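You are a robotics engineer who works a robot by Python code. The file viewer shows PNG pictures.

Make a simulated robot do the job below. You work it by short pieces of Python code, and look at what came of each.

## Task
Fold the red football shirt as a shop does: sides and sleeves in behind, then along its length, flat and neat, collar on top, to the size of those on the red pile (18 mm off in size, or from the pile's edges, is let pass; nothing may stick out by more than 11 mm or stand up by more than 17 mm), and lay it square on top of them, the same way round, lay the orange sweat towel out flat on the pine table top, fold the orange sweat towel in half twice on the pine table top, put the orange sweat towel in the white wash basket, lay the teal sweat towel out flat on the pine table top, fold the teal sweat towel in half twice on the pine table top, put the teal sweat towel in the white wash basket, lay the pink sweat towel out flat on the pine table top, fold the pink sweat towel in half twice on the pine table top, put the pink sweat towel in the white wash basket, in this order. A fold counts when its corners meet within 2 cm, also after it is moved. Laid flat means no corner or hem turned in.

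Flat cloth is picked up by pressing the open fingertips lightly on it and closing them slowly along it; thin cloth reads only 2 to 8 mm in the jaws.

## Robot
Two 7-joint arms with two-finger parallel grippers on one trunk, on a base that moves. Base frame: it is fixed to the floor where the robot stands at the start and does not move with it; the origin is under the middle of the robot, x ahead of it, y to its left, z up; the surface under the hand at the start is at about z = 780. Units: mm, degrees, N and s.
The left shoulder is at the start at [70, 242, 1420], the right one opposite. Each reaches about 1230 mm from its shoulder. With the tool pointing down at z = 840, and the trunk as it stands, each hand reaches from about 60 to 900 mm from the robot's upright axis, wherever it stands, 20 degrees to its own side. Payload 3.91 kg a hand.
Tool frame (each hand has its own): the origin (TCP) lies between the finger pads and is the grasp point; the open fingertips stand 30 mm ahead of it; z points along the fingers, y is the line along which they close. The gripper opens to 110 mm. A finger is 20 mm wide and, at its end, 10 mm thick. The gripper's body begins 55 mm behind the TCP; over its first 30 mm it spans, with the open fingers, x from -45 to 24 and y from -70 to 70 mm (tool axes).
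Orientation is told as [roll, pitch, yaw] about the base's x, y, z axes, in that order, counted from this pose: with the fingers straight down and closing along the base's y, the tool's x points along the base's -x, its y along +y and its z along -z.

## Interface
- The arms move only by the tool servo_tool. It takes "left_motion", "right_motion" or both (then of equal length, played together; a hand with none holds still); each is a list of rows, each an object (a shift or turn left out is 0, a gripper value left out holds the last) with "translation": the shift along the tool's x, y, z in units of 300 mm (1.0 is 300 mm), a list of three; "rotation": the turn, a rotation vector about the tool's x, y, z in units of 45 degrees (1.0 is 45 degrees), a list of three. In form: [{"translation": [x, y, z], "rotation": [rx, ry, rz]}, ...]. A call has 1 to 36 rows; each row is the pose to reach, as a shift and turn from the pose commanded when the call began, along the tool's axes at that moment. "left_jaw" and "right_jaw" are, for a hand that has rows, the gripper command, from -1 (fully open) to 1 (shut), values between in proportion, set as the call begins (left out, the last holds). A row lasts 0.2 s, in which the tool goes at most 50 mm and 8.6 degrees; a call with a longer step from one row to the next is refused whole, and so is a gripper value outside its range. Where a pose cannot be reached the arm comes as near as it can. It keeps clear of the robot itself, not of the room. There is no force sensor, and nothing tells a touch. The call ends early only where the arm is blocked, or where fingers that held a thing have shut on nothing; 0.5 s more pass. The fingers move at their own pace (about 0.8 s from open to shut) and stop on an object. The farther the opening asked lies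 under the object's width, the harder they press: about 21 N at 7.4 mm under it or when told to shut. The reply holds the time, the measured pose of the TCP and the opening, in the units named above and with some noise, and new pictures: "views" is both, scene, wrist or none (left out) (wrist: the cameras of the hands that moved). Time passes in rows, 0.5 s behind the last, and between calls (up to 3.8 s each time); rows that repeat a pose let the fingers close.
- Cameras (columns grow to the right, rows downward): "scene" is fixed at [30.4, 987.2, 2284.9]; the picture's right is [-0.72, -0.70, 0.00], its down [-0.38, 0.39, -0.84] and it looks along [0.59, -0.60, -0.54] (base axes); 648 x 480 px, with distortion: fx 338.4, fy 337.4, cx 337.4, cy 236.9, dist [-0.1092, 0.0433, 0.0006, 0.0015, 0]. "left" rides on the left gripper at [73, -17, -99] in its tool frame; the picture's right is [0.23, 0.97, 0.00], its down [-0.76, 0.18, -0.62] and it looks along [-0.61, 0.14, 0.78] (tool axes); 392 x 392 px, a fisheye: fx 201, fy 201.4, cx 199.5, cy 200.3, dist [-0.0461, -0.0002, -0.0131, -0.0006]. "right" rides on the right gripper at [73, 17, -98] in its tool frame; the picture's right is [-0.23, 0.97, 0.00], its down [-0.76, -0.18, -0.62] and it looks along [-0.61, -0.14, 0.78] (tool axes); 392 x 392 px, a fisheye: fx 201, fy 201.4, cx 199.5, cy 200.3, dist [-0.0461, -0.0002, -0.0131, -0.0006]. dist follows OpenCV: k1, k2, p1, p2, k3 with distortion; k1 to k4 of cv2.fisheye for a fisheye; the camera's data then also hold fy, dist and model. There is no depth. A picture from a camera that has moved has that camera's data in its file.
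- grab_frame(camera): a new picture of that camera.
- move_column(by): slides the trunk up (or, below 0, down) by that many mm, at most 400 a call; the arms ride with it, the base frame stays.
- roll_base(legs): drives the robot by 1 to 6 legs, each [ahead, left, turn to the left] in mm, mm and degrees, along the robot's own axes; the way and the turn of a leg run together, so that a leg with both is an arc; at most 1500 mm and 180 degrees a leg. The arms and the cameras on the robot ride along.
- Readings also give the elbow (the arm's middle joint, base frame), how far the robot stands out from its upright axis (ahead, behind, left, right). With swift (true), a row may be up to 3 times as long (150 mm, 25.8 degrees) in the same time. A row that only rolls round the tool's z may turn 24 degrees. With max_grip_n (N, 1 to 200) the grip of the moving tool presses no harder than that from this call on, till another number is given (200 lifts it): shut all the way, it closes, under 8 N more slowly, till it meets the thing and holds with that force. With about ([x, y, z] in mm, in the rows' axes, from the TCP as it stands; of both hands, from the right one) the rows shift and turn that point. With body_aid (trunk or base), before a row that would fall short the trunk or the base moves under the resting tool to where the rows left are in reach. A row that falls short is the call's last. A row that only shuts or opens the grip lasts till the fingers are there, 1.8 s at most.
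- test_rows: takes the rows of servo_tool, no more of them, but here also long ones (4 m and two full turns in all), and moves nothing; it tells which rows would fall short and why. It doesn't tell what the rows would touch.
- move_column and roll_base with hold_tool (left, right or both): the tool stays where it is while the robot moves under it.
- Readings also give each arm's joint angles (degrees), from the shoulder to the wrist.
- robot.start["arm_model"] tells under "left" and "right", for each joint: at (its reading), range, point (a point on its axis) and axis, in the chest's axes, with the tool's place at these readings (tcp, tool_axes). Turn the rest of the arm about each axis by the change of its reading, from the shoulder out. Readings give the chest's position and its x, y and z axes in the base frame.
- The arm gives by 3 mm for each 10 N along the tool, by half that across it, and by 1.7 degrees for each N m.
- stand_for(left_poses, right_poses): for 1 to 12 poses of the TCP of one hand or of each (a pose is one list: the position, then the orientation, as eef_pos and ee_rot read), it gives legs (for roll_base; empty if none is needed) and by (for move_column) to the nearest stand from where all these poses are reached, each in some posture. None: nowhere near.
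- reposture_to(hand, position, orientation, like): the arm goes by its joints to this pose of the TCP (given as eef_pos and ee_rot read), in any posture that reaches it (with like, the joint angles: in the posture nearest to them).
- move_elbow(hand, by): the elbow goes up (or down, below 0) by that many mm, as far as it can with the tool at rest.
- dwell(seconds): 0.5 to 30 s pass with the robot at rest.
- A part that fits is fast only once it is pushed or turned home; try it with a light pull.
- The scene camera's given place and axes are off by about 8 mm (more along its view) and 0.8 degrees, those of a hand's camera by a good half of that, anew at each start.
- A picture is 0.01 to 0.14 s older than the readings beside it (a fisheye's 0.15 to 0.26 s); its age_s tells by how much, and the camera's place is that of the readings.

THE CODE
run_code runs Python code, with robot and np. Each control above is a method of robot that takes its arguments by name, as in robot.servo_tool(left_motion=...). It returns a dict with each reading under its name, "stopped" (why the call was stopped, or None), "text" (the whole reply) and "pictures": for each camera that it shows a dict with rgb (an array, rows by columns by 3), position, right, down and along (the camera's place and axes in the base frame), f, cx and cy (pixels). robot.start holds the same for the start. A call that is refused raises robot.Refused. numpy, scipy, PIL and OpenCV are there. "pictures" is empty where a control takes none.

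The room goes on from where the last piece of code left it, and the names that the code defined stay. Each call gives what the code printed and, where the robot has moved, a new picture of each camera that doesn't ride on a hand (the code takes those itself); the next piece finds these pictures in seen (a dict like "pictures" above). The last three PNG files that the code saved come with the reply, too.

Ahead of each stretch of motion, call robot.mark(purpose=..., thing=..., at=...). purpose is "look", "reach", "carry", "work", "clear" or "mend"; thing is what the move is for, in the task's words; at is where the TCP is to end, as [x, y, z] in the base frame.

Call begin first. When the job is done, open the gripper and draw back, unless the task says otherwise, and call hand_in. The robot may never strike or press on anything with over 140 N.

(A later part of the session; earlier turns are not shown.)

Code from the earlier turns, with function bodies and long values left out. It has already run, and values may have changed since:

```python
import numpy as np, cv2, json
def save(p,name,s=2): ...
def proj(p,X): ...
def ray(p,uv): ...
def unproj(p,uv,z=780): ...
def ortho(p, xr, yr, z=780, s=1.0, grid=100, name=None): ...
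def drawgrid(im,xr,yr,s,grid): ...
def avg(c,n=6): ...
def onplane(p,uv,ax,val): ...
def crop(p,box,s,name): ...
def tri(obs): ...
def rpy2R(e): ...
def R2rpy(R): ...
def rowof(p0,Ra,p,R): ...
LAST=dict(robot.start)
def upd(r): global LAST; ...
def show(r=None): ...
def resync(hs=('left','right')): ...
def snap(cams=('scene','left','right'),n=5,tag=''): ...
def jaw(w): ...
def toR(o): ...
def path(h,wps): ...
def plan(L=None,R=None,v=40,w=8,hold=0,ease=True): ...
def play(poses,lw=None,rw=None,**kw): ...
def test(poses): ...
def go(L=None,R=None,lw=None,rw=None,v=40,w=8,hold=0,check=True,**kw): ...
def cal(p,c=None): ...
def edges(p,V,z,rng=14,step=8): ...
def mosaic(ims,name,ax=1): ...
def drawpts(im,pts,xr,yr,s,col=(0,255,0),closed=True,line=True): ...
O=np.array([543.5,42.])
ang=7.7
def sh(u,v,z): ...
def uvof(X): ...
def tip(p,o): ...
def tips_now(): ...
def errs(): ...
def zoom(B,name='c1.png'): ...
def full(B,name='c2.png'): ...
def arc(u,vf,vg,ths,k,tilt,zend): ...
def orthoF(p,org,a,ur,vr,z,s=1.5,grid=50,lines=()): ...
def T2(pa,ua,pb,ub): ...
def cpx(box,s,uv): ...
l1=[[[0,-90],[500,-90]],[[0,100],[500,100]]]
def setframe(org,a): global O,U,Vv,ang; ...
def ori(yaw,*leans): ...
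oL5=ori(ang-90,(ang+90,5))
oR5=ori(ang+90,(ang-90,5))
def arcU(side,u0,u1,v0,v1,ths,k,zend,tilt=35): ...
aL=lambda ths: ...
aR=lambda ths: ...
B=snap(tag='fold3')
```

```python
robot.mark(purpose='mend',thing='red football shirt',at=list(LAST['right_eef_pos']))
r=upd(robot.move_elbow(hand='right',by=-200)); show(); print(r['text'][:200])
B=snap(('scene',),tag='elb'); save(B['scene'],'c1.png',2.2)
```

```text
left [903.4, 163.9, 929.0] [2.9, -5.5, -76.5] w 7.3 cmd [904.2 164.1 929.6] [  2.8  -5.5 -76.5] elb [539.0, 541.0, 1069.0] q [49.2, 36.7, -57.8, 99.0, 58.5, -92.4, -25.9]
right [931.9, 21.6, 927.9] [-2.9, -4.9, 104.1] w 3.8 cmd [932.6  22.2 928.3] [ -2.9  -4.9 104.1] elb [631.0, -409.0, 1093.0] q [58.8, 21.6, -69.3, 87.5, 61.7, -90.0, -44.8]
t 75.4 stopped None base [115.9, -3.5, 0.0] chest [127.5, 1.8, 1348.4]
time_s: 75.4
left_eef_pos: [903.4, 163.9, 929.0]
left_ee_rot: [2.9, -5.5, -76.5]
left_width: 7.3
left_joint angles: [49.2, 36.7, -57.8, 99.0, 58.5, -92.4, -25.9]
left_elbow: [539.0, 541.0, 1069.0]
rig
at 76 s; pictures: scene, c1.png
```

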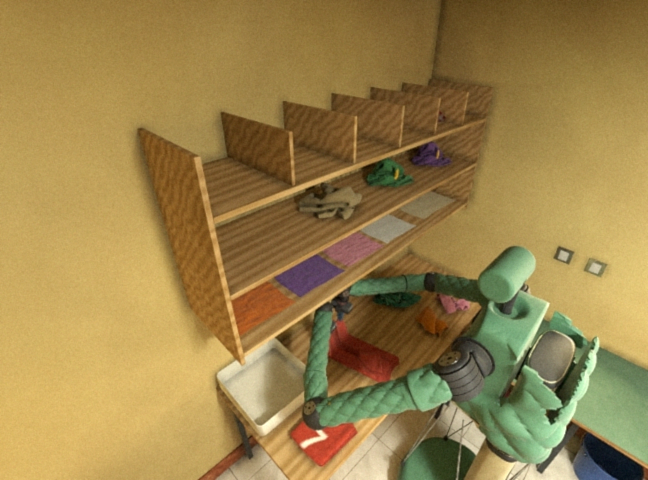

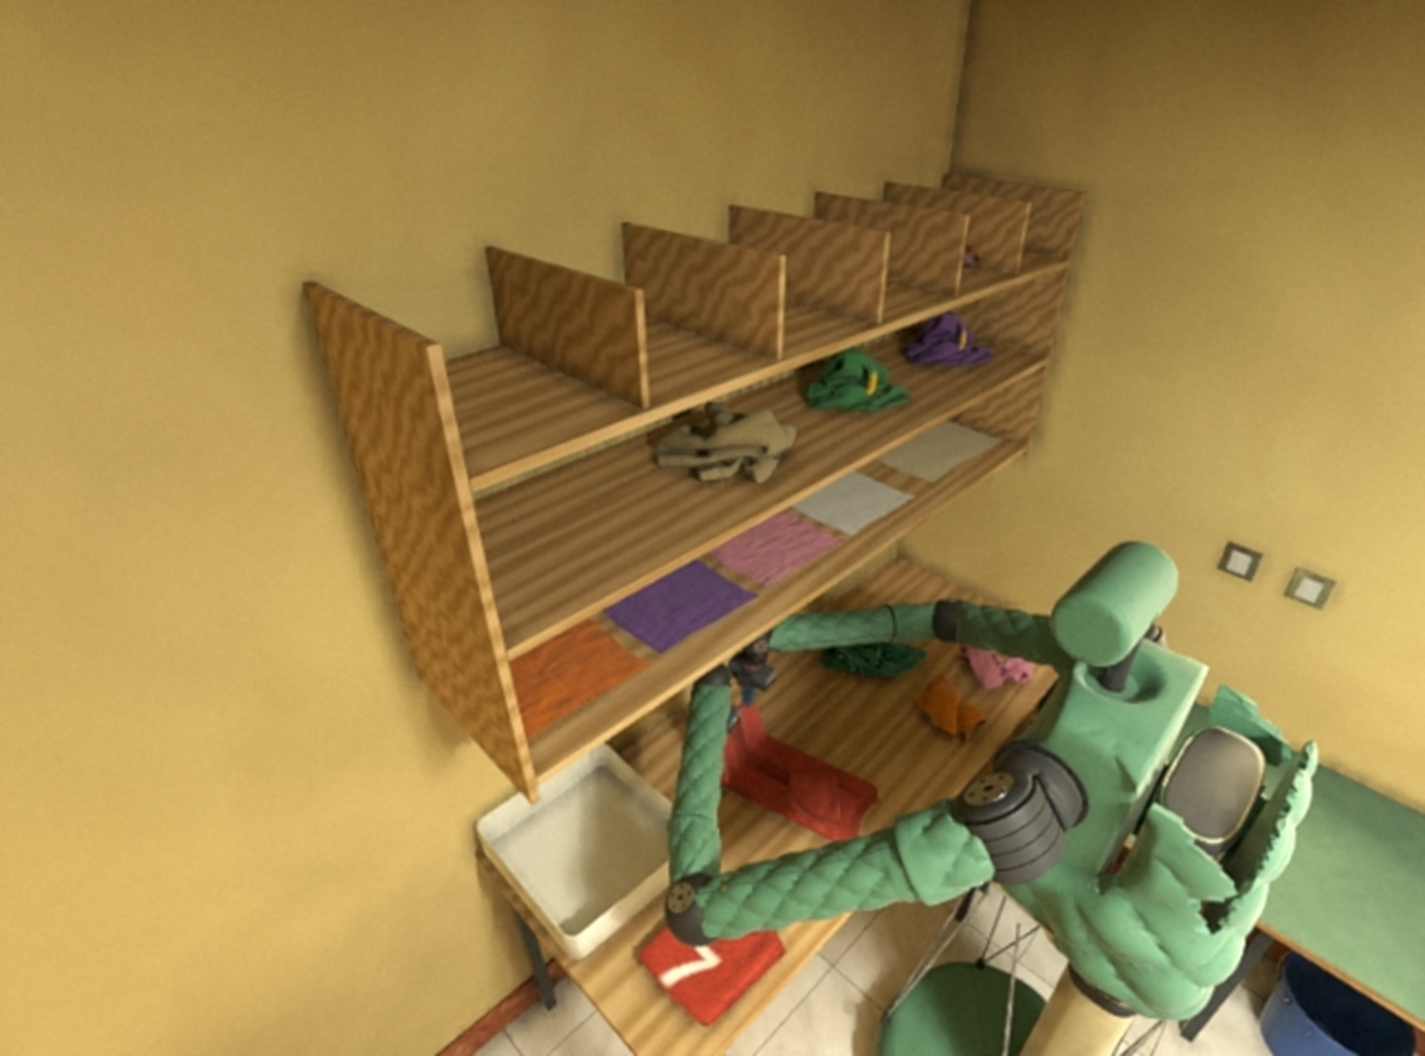

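```python
resync()
robot.mark(purpose='work',thing='red football shirt',at=sh(57,75,835).tolist())
go(L=aL([75,95,115,135,155,170]),R=aR([75,95,115,135,155,170]),v=30); errs(); show()
B=snap(tag='fold3'); full(B)
mosaic([orthoF(p,O,ang,(-60,320),(-140,140),790,2,lines=l1) for p in(B['left'],B['right'],B['scene'])],'o1.png')
```

```text
l cmdtip [599.   93.4 834.7] err [-0.2  0.4  1. ] w 6.8  r cmdtip [627.  -43.9 834.7] err [ 0.1 -0.5 -0.3] w 3.8 None
left [582.5, 92.6, 860.9] [32.7, -4.1, -79.1] w 6.8 cmd [582.7  92.2 859.9] [ 32.6  -4.2 -79.1] elb [407.0, 579.0, 989.0] q [30.9, 42.3, -78.6, 135.5, 5.0, -95.9, 3.3]
right [612.1, -50.8, 859.6] [-32.6, -4.5, 106.3] w 3.8 cmd [612.  -50.3 859.9] [-32.6  -4.2 106.3] elb [434.0, -586.0, 1013.0] q [35.8, 43.2, -80.0, 132.7, 13.1, -78.2, -19.0]
t 79.5 stopped None base [115.8, -3.5, 0.0] chest [121.7, -0.0, 1348.6]
at 80 s; pictures: scene, c2.png, o1.png
```

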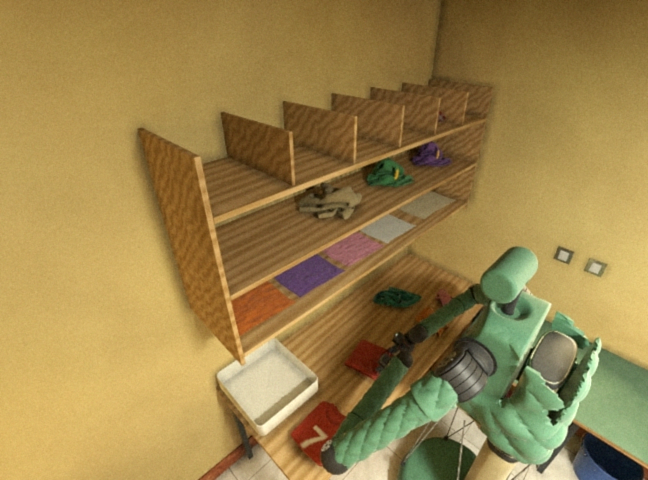

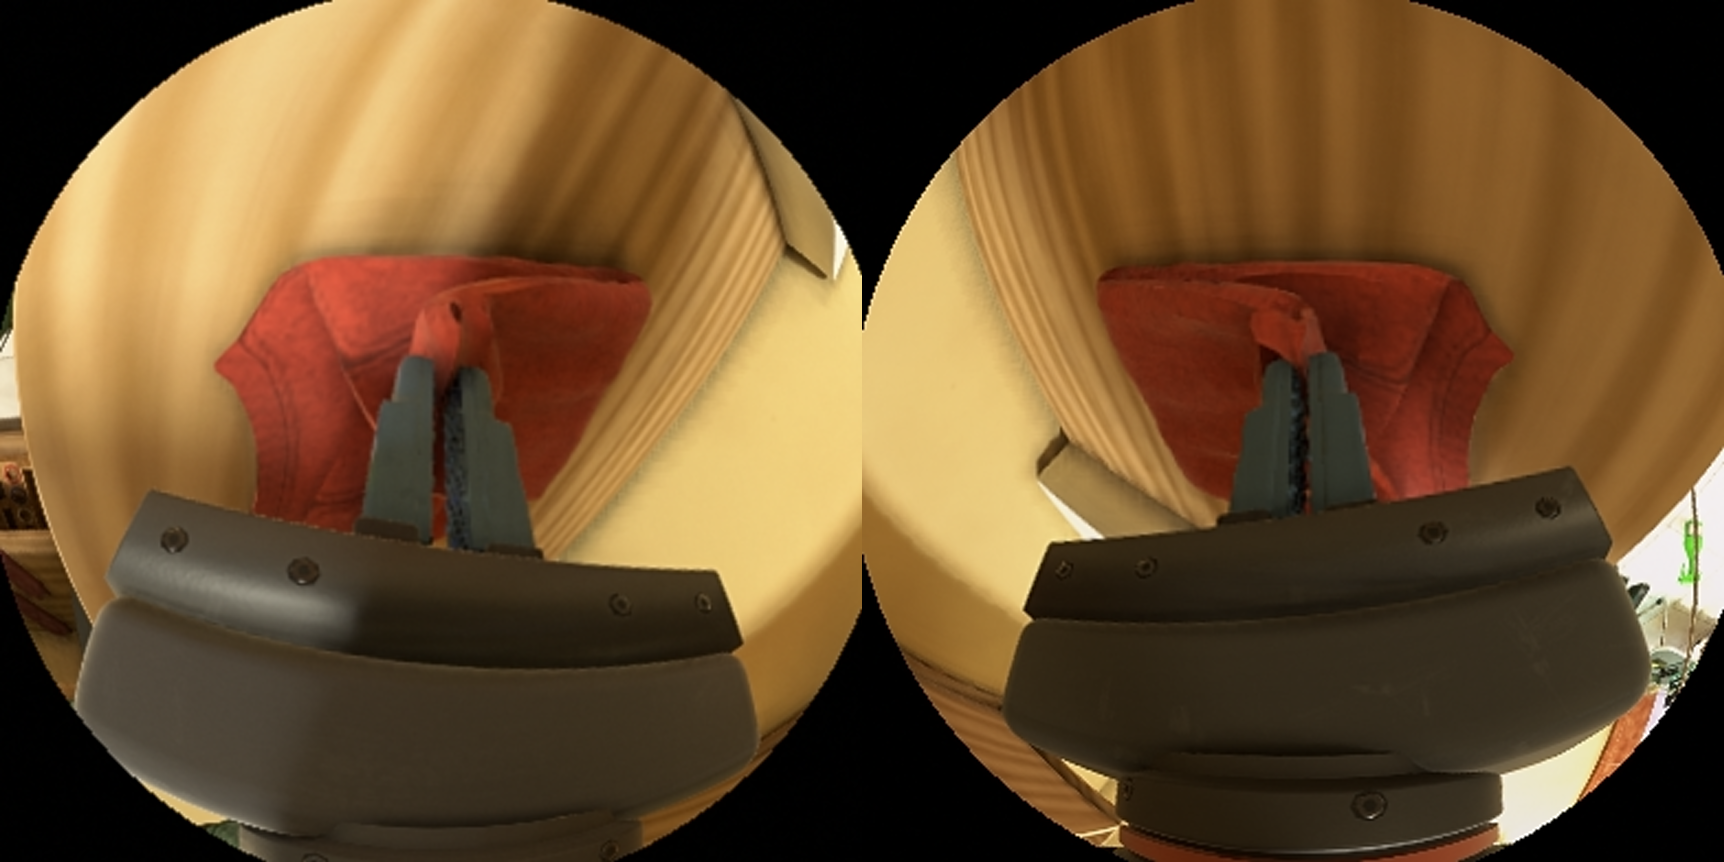

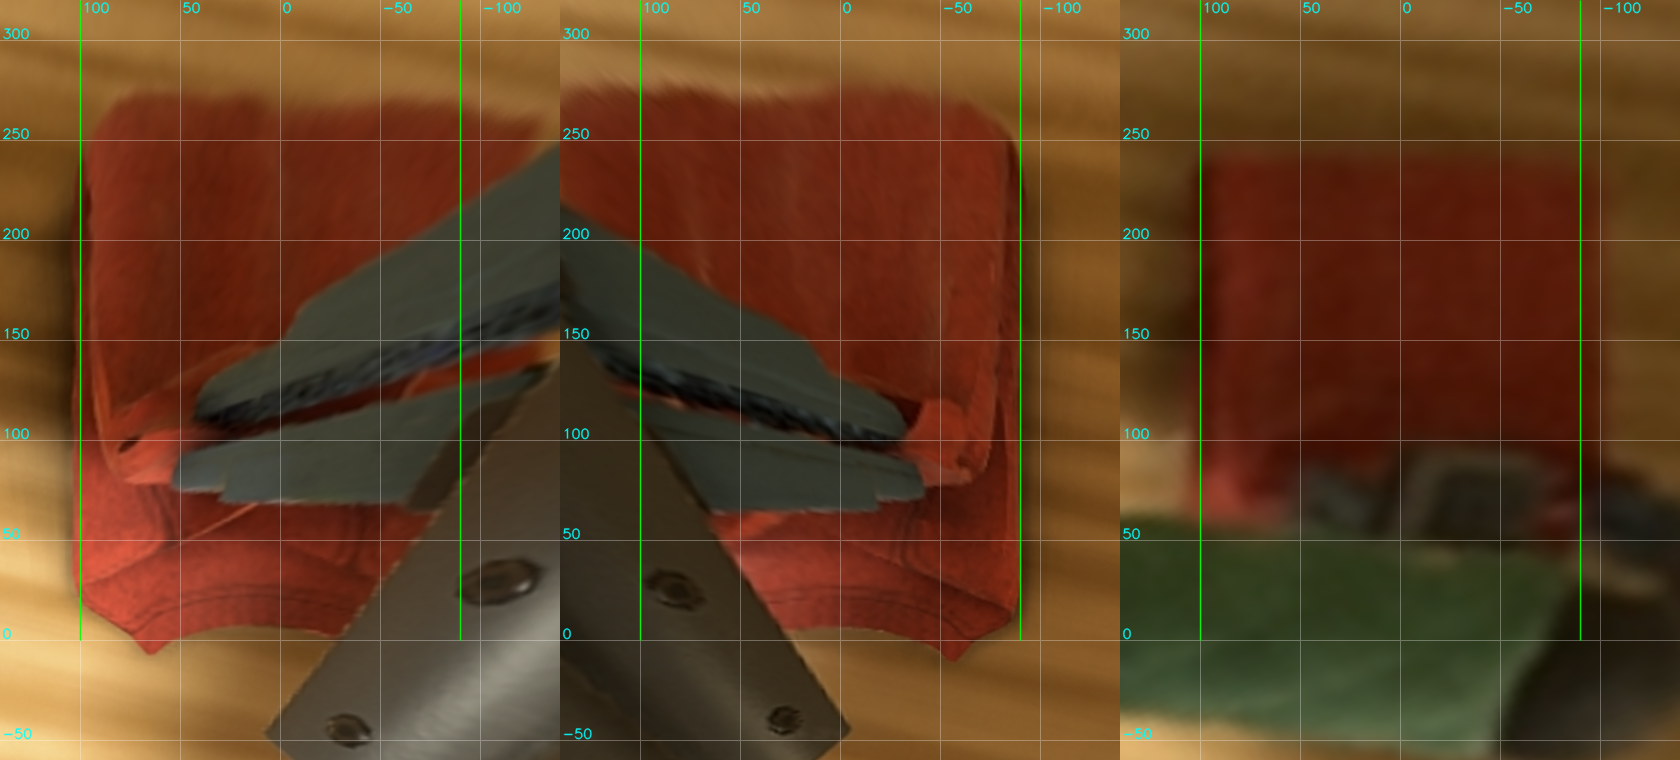

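```python
def oH(side,t): return ori(ang-90*side,(ang+90*side,5),(ang+180,t))
go(L=[tip(sh(57,77,811),oH(1,35))],R=[tip(sh(52,-64,809),oH(-1,35))],v=15); errs()
robot.mark(purpose='clear',thing='red football shirt',at=sh(0,75,850).tolist())
play(plan(L=[tip(sh(55,77,811),oH(1,35))],R=[tip(sh(50,-64,809),oH(-1,35))],hold=1),lw=32,rw=32); errs()
B=snap(tag='open3'); zoom(B); full(B)
```

```text
l cmdtip [593.8  93.7 811. ] err [-1.   0.2  0.3] w 6.8  r cmdtip [622.1 -44.6 809. ] err [-0.1 -0.4 -0.6] w 3.8 None
l cmdtip [591.9  93.2 811. ] err [-0.5  0.2  0.6] w 31.6  r cmdtip [620.2 -45.  809. ] err [ 0.3 -0.7 -0.3] w 31.9 None
at 82 s; pictures: scene, c1.png, c2.png
```

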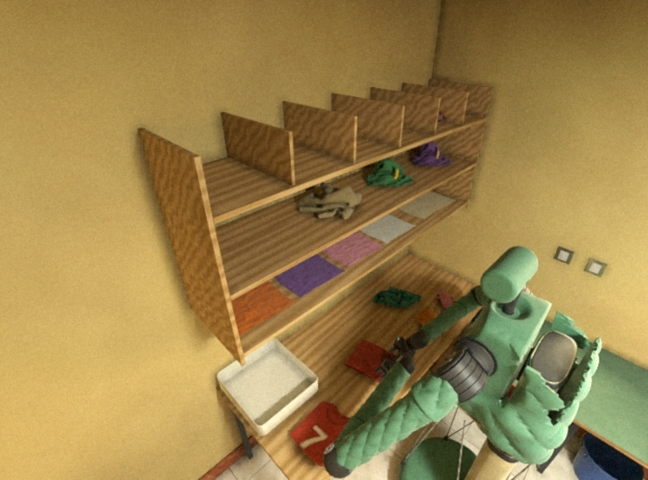

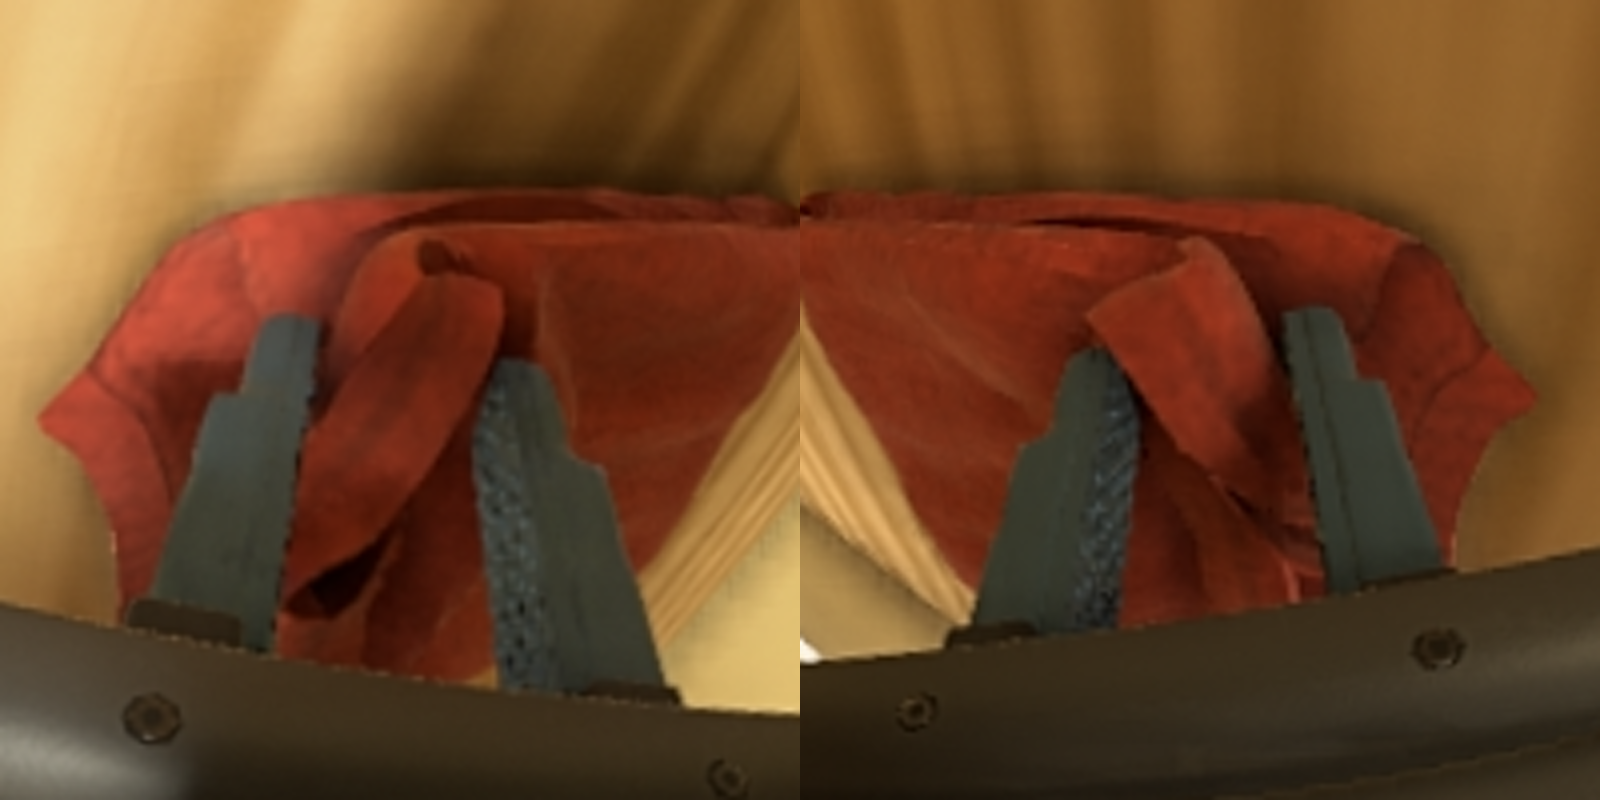

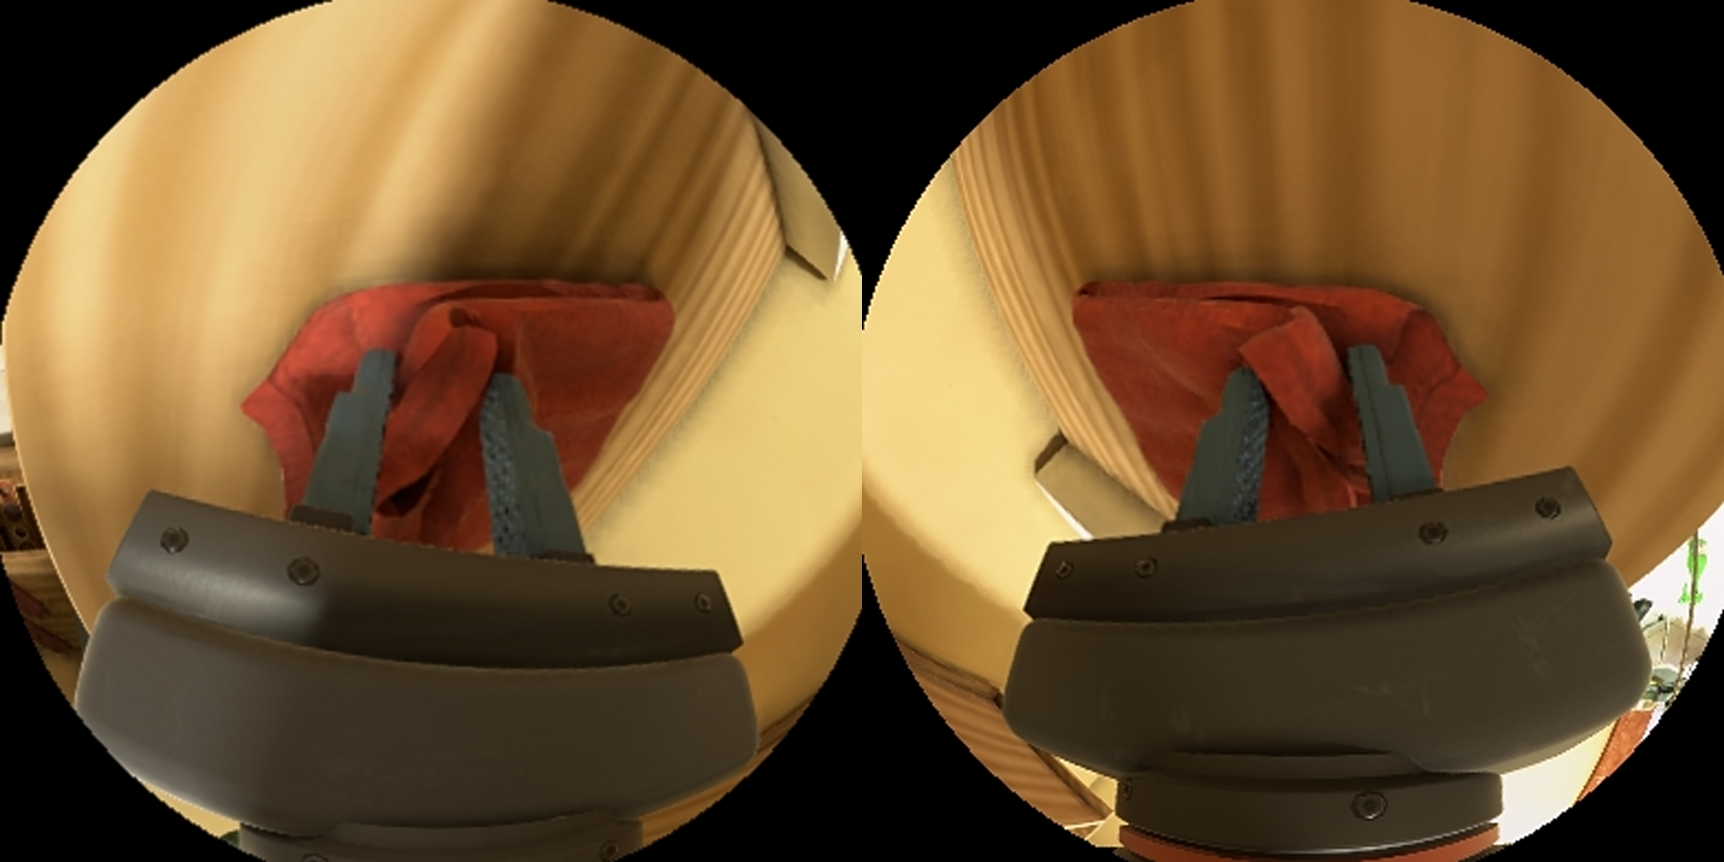

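```python
go(L=[tip(sh(57,77,806),oH(1,14)),tip(sh(30,77,805),oH(1,10)),tip(sh(0,77,802),oH(1,10)),tip(sh(-15,78,803),oH(1,10)),tip(sh(-15,80,850),oH(1,0))],
   R=[tip(sh(52,-64,804),oH(-1,14)),tip(sh(25,-64,803),oH(-1,10)),tip(sh(-5,-64,800),oH(-1,10)),tip(sh(-20,-65,801),oH(-1,10)),tip(sh(-15,-68,850),oH(-1,0))],v=22); errs(); show()
C1=snap(tag='rel3'); full(C1)
mosaic([orthoF(p,O,ang,(-60,320),(-140,140),795,2,lines=l1) for p in(C1['left'],C1['right'],C1['scene'])],'o1.png')
```

```text
l cmdtip [523.1  79.6 850. ] err [-1.1  0.3  0.8] w 31.6  r cmdtip [557.9 -64.2 850. ] err [ 0.4 -1.  -0.1] w 31.9 None
left [521.4, 82.5, 880.7] [0.3, -4.7, -76.4] w 31.6 cmd [522.5  82.2 879.9] [  0.   -5.  -76.4] elb [410.0, 581.0, 993.0] q [30.7, 42.4, -69.8, 137.0, 42.9, -97.6, 4.8]
right [558.9, -67.7, 879.8] [0.0, -5.1, 103.4] w 31.9 cmd [558.5 -66.7 879.9] [  0.   -5.  103.6] elb [468.0, -575.0, 1031.0] q [40.6, 41.7, -76.2, 132.2, 50.8, -92.8, -20.2]
t 84.8 stopped None base [115.8, -3.5, 0.0] chest [122.1, 0.1, 1349.0]
at 85 s; pictures: scene, c2.png, o1.png
```

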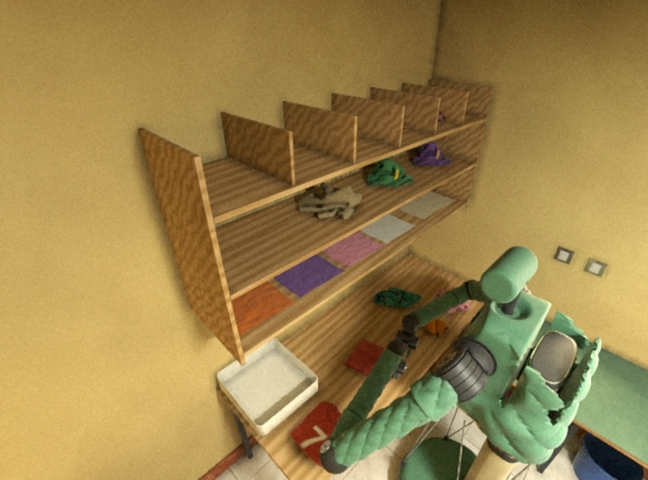

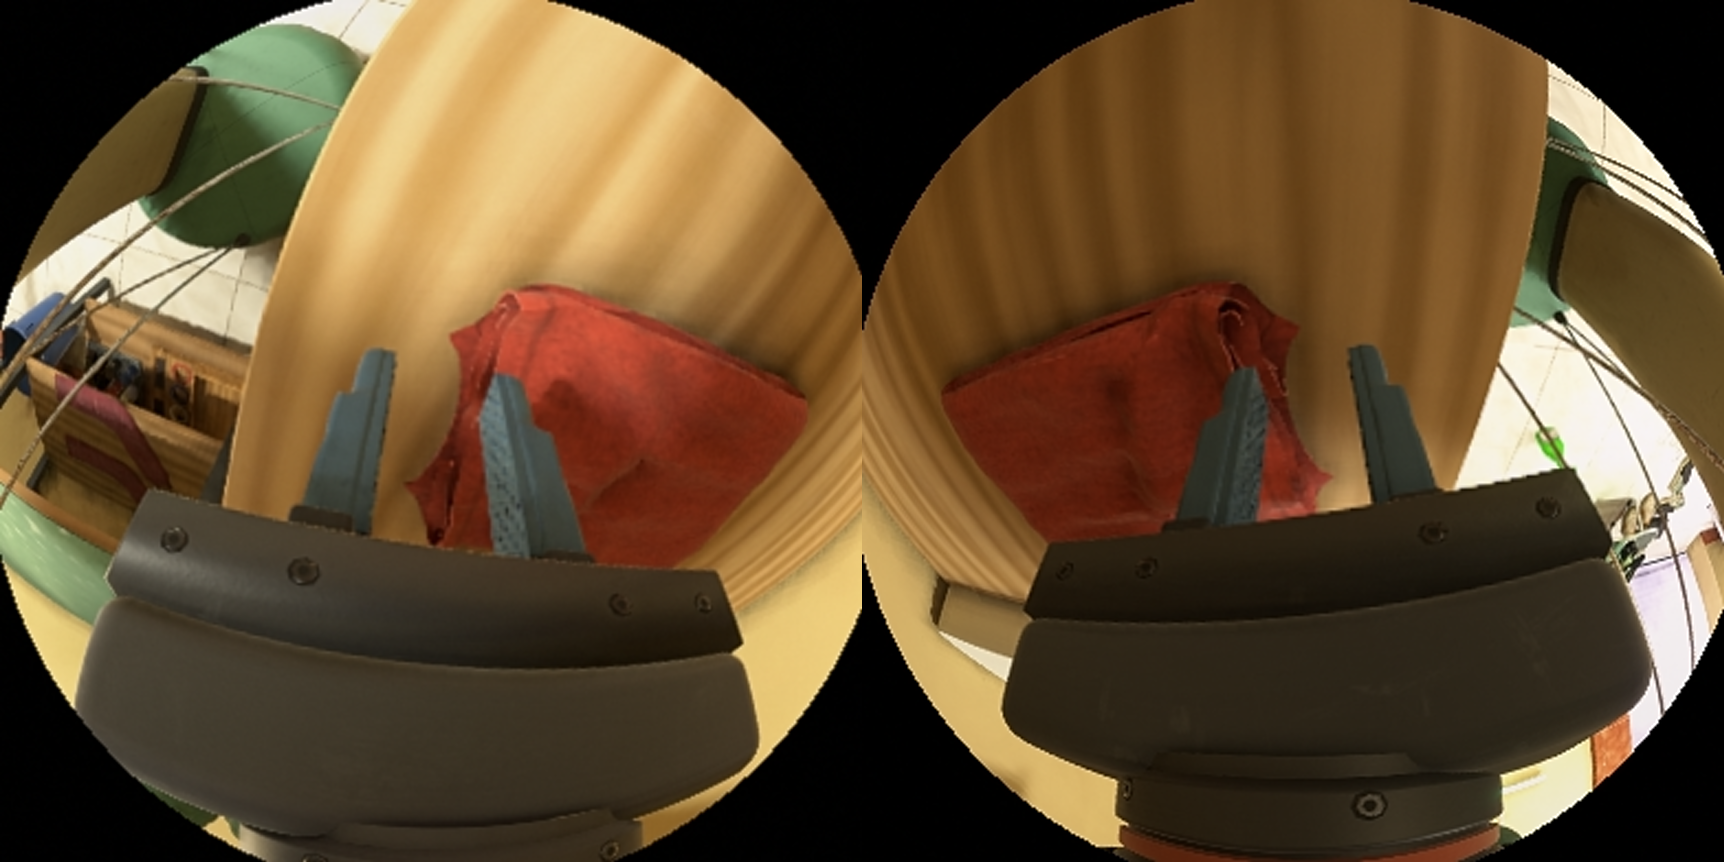

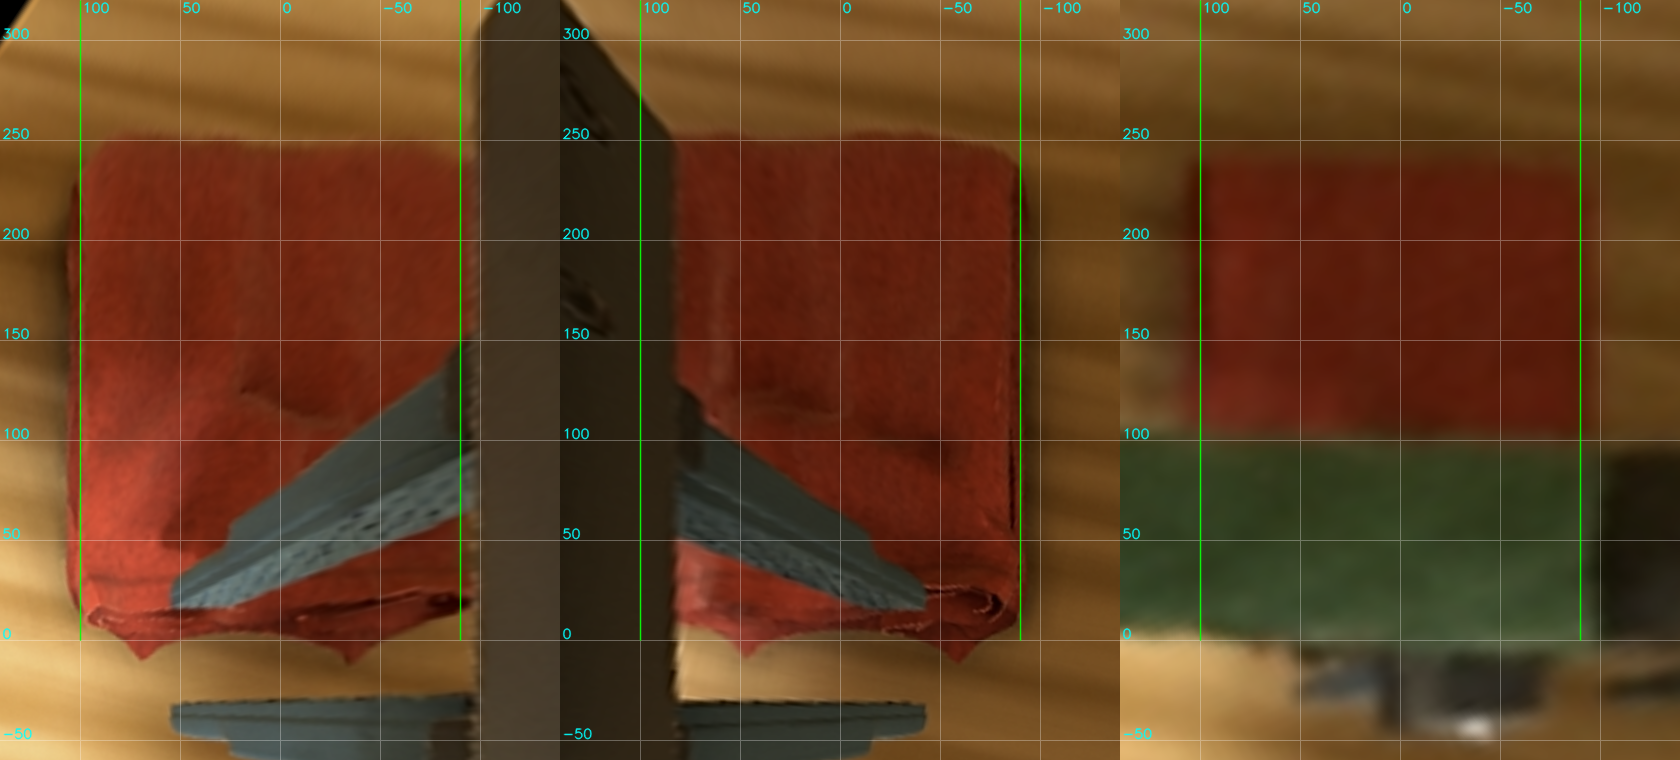

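```python
resync()
def pin8(side,uin,v,g,zin=789.5,dz=8.5):
    a=min(np.degrees(np.arcsin(dz/(g+9))),15); 
    return tip(sh(uin-g/2*np.cos(np.radians(a)),v,zin-g/2*np.sin(np.radians(a))),oH(side,a))
# frame-free two-hand pose: centre c, heading a of the packet's +u, half spread d, lean t (wrist toward -u if >0)
def two(c,a,d,t,out=5):
    e2=np.array([-np.sin(np.radians(a)),np.cos(np.radians(a)),0]); c=np.array(c,float)
    return [tip(c+s*d*e2,ori(a-90*s,(a+90*s,out),(a+180,t))) for s in(1,-1)]
way=[two(sh(50,4,800),ang,70,10),two(sh(110,4,920),ang,70,0),two([620,150,1020],-30,70,0),two([590,400,1030],-80,70,0),two([581,610,1020],-88.5,70,0),two([584,500,900],-88.5,70,-20),two([587,420,830],-88.5,70,-35)]
print(test(plan(L=[w[0] for w in way],R=[w[1] for w in way])))
robot.mark(purpose='reach',thing='red football shirt',at=sh(33,74,816).tolist())
gl=pin8(1,57,74,48); gr=pin8(-1,54,-66,48)
go(L=[(gl[0]+[0,0,28],gl[1]),gl],R=[(gr[0]+[0,0,28],gr[1]),gr],lw=48,rw=48,v=22); errs()
B=snap(('left','right'),tag='touch4'); zoom(B)
```

```text
right hand would fall short: row 22, 23, 24, 25, 26, 27, 28 (row 22: the arm would meet the robot's body; short by 16.0 mm and 0.0 degrees; the last pose is in reach with the trunk moved by 100.0 mm; with body_aid the robot looks for a place from which the rows are in reach)
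l cmdtip [571.5  85.2 785.9] err [ 0.3 -0.2  1.4] w 47.5  r cmdtip [601.5 -51.6 785.9] err [-0.4  0.6  0.7] w 47.8 None
at 86 s; pictures: scene, c1.png
```

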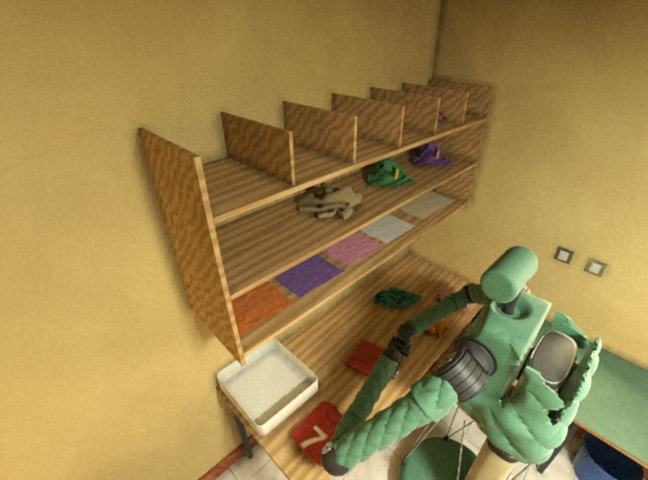

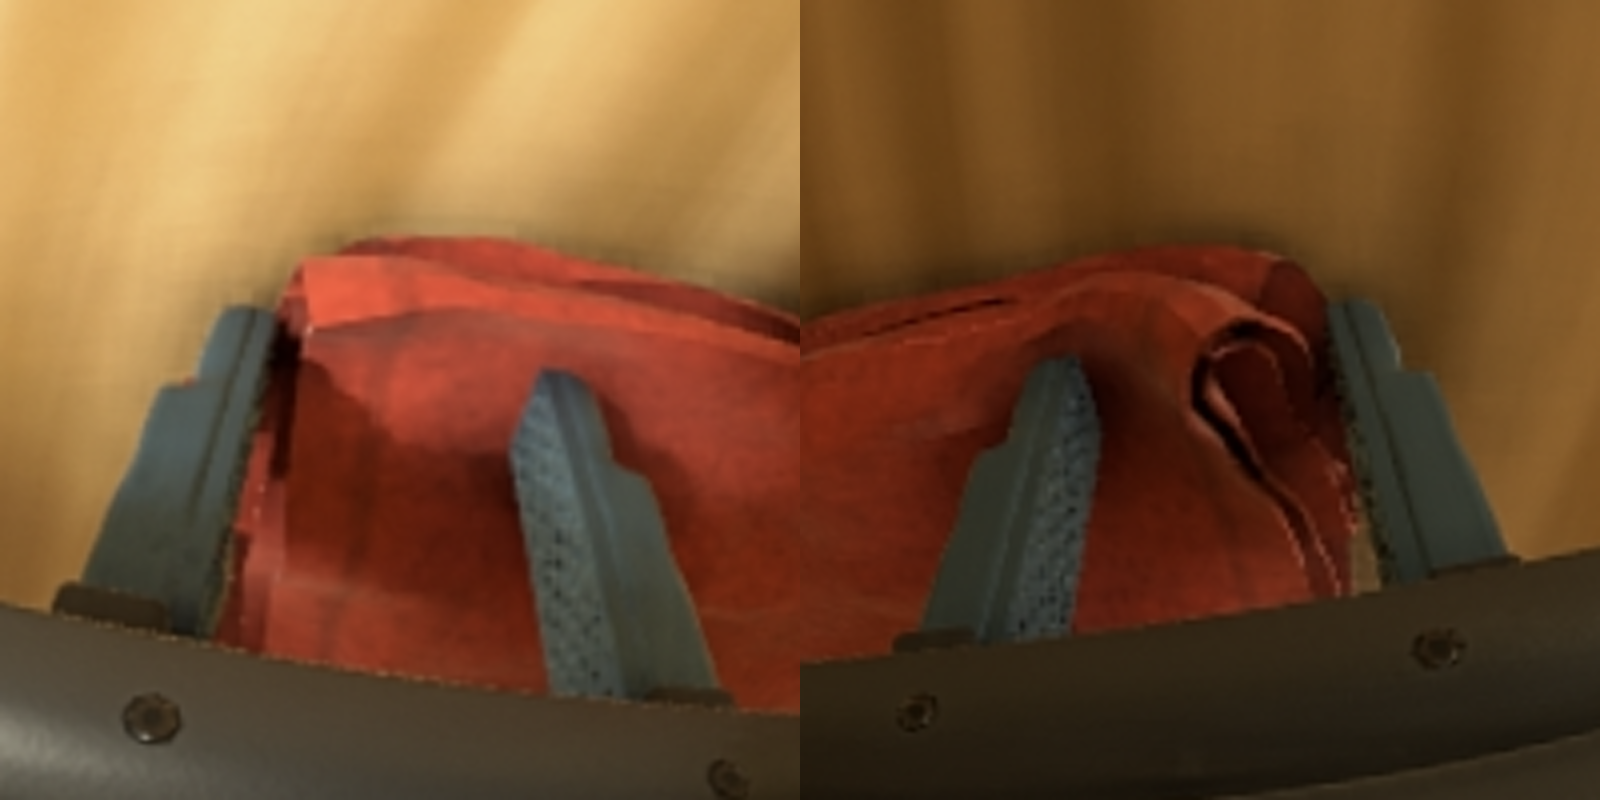

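```python
robot.mark(purpose='carry',thing='red football shirt',at=[587,400,856])
for wv in (38,28,19,0):
    g=max(wv,10)
    play(plan(L=[pin8(1,57,74,g,zin=789.2)],R=[pin8(-1,54,-66,g,zin=788.5)],hold=0 if wv else 2),lw=wv,rw=wv); errs()
    if wv==28: B=snap(('left','right'),tag='pinch4a'); zoom(B,'c0.png')
B=snap(('left','right'),tag='pinch4'); zoom(B)
```

```text
l cmdtip [576.4  86.3 785.8] err [-0.5 -0.4  1.4] w 38.1  r cmdtip [606.4 -50.4 785.1] err [-0.4  0.5  1.3] w 38.1 None
l cmdtip [581.3  87.5 786. ] err [ 0.  -0.4  1.6] w 28.6  r cmdtip [611.3 -49.2 785.3] err [-0.3  0.4  1.5] w 28.4 None
l cmdtip [585.6  88.6 786.7] err [-0.1 -0.6  0.9] w 19.4  r cmdtip [615.6 -48.2 786. ] err [-0.  -0.1  1. ] w 18.9 None
l cmdtip [589.8  89.6 787.9] err [ 0.8 -0.1  0.7] w 6.8  r cmdtip [619.8 -47.2 787.2] err [-0.   0.5  1.6] w 7.6 None
at 90 s; pictures: scene, c0.png, c1.png
```

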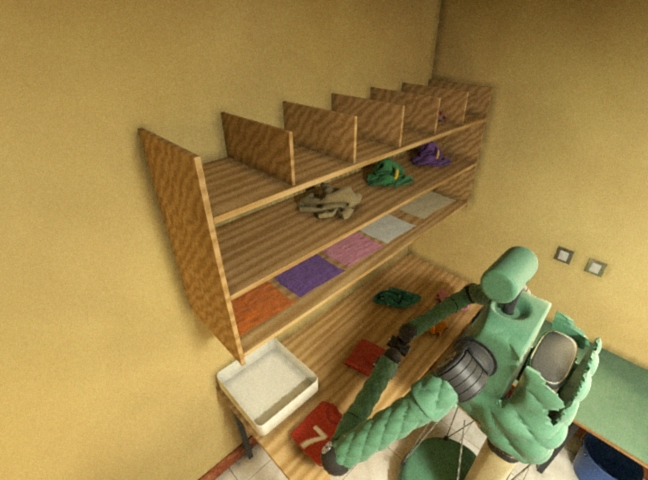

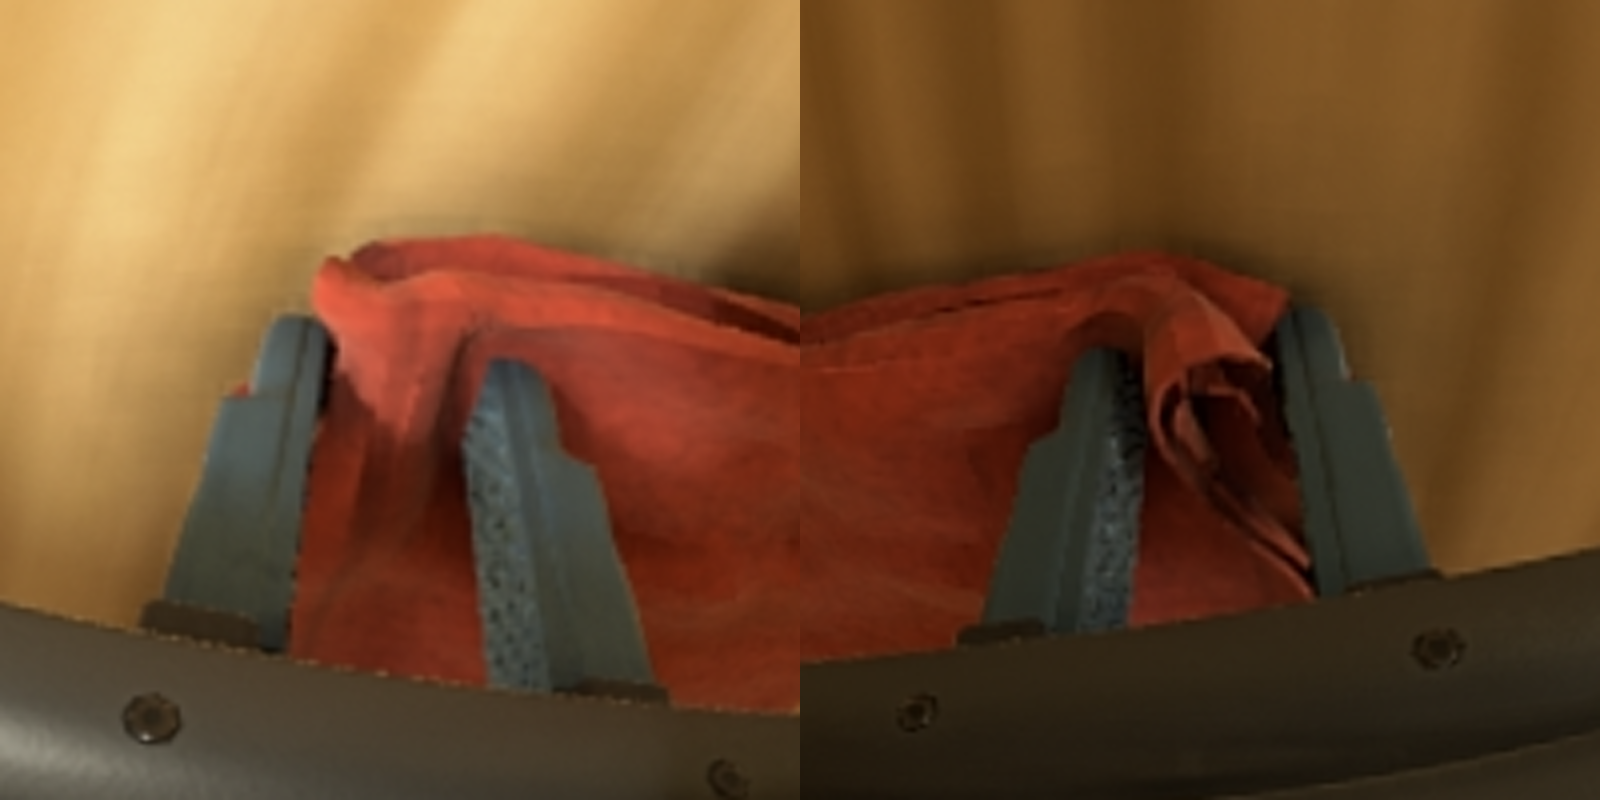

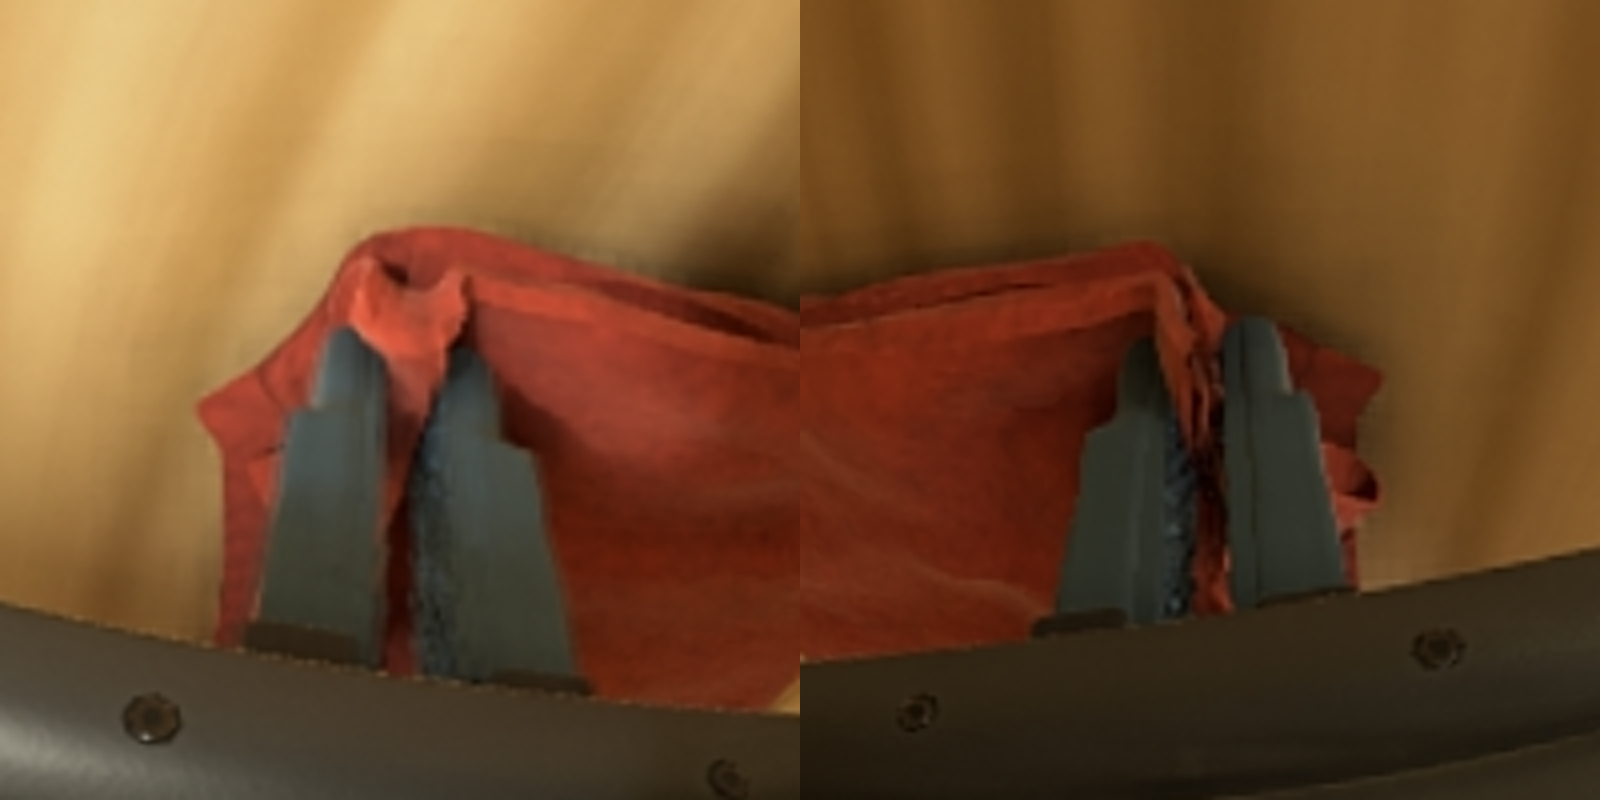

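```python
gl=pin8(1,60,74,10,zin=824); gr=pin8(-1,57,-66,10,zin=824)
go(L=[gl],R=[gr],v=14); errs()
B=snap(tag='lift4'); zoom(B); full(B)
mosaic([orthoF(p,O,ang,(-60,320),(-140,140),783,2,lines=l1) for p in(B['left'],B['right'])],'o1.png')
```

```text
l cmdtip [592.7  90.3 822.7] err [ 1.1 -0.   0. ] w 6.2  r cmdtip [622.7 -46.5 822.7] err [-0.3  0.8  0. ] w 7.0 None
at 94 s; pictures: scene, c1.png, c2.png, o1.png
```

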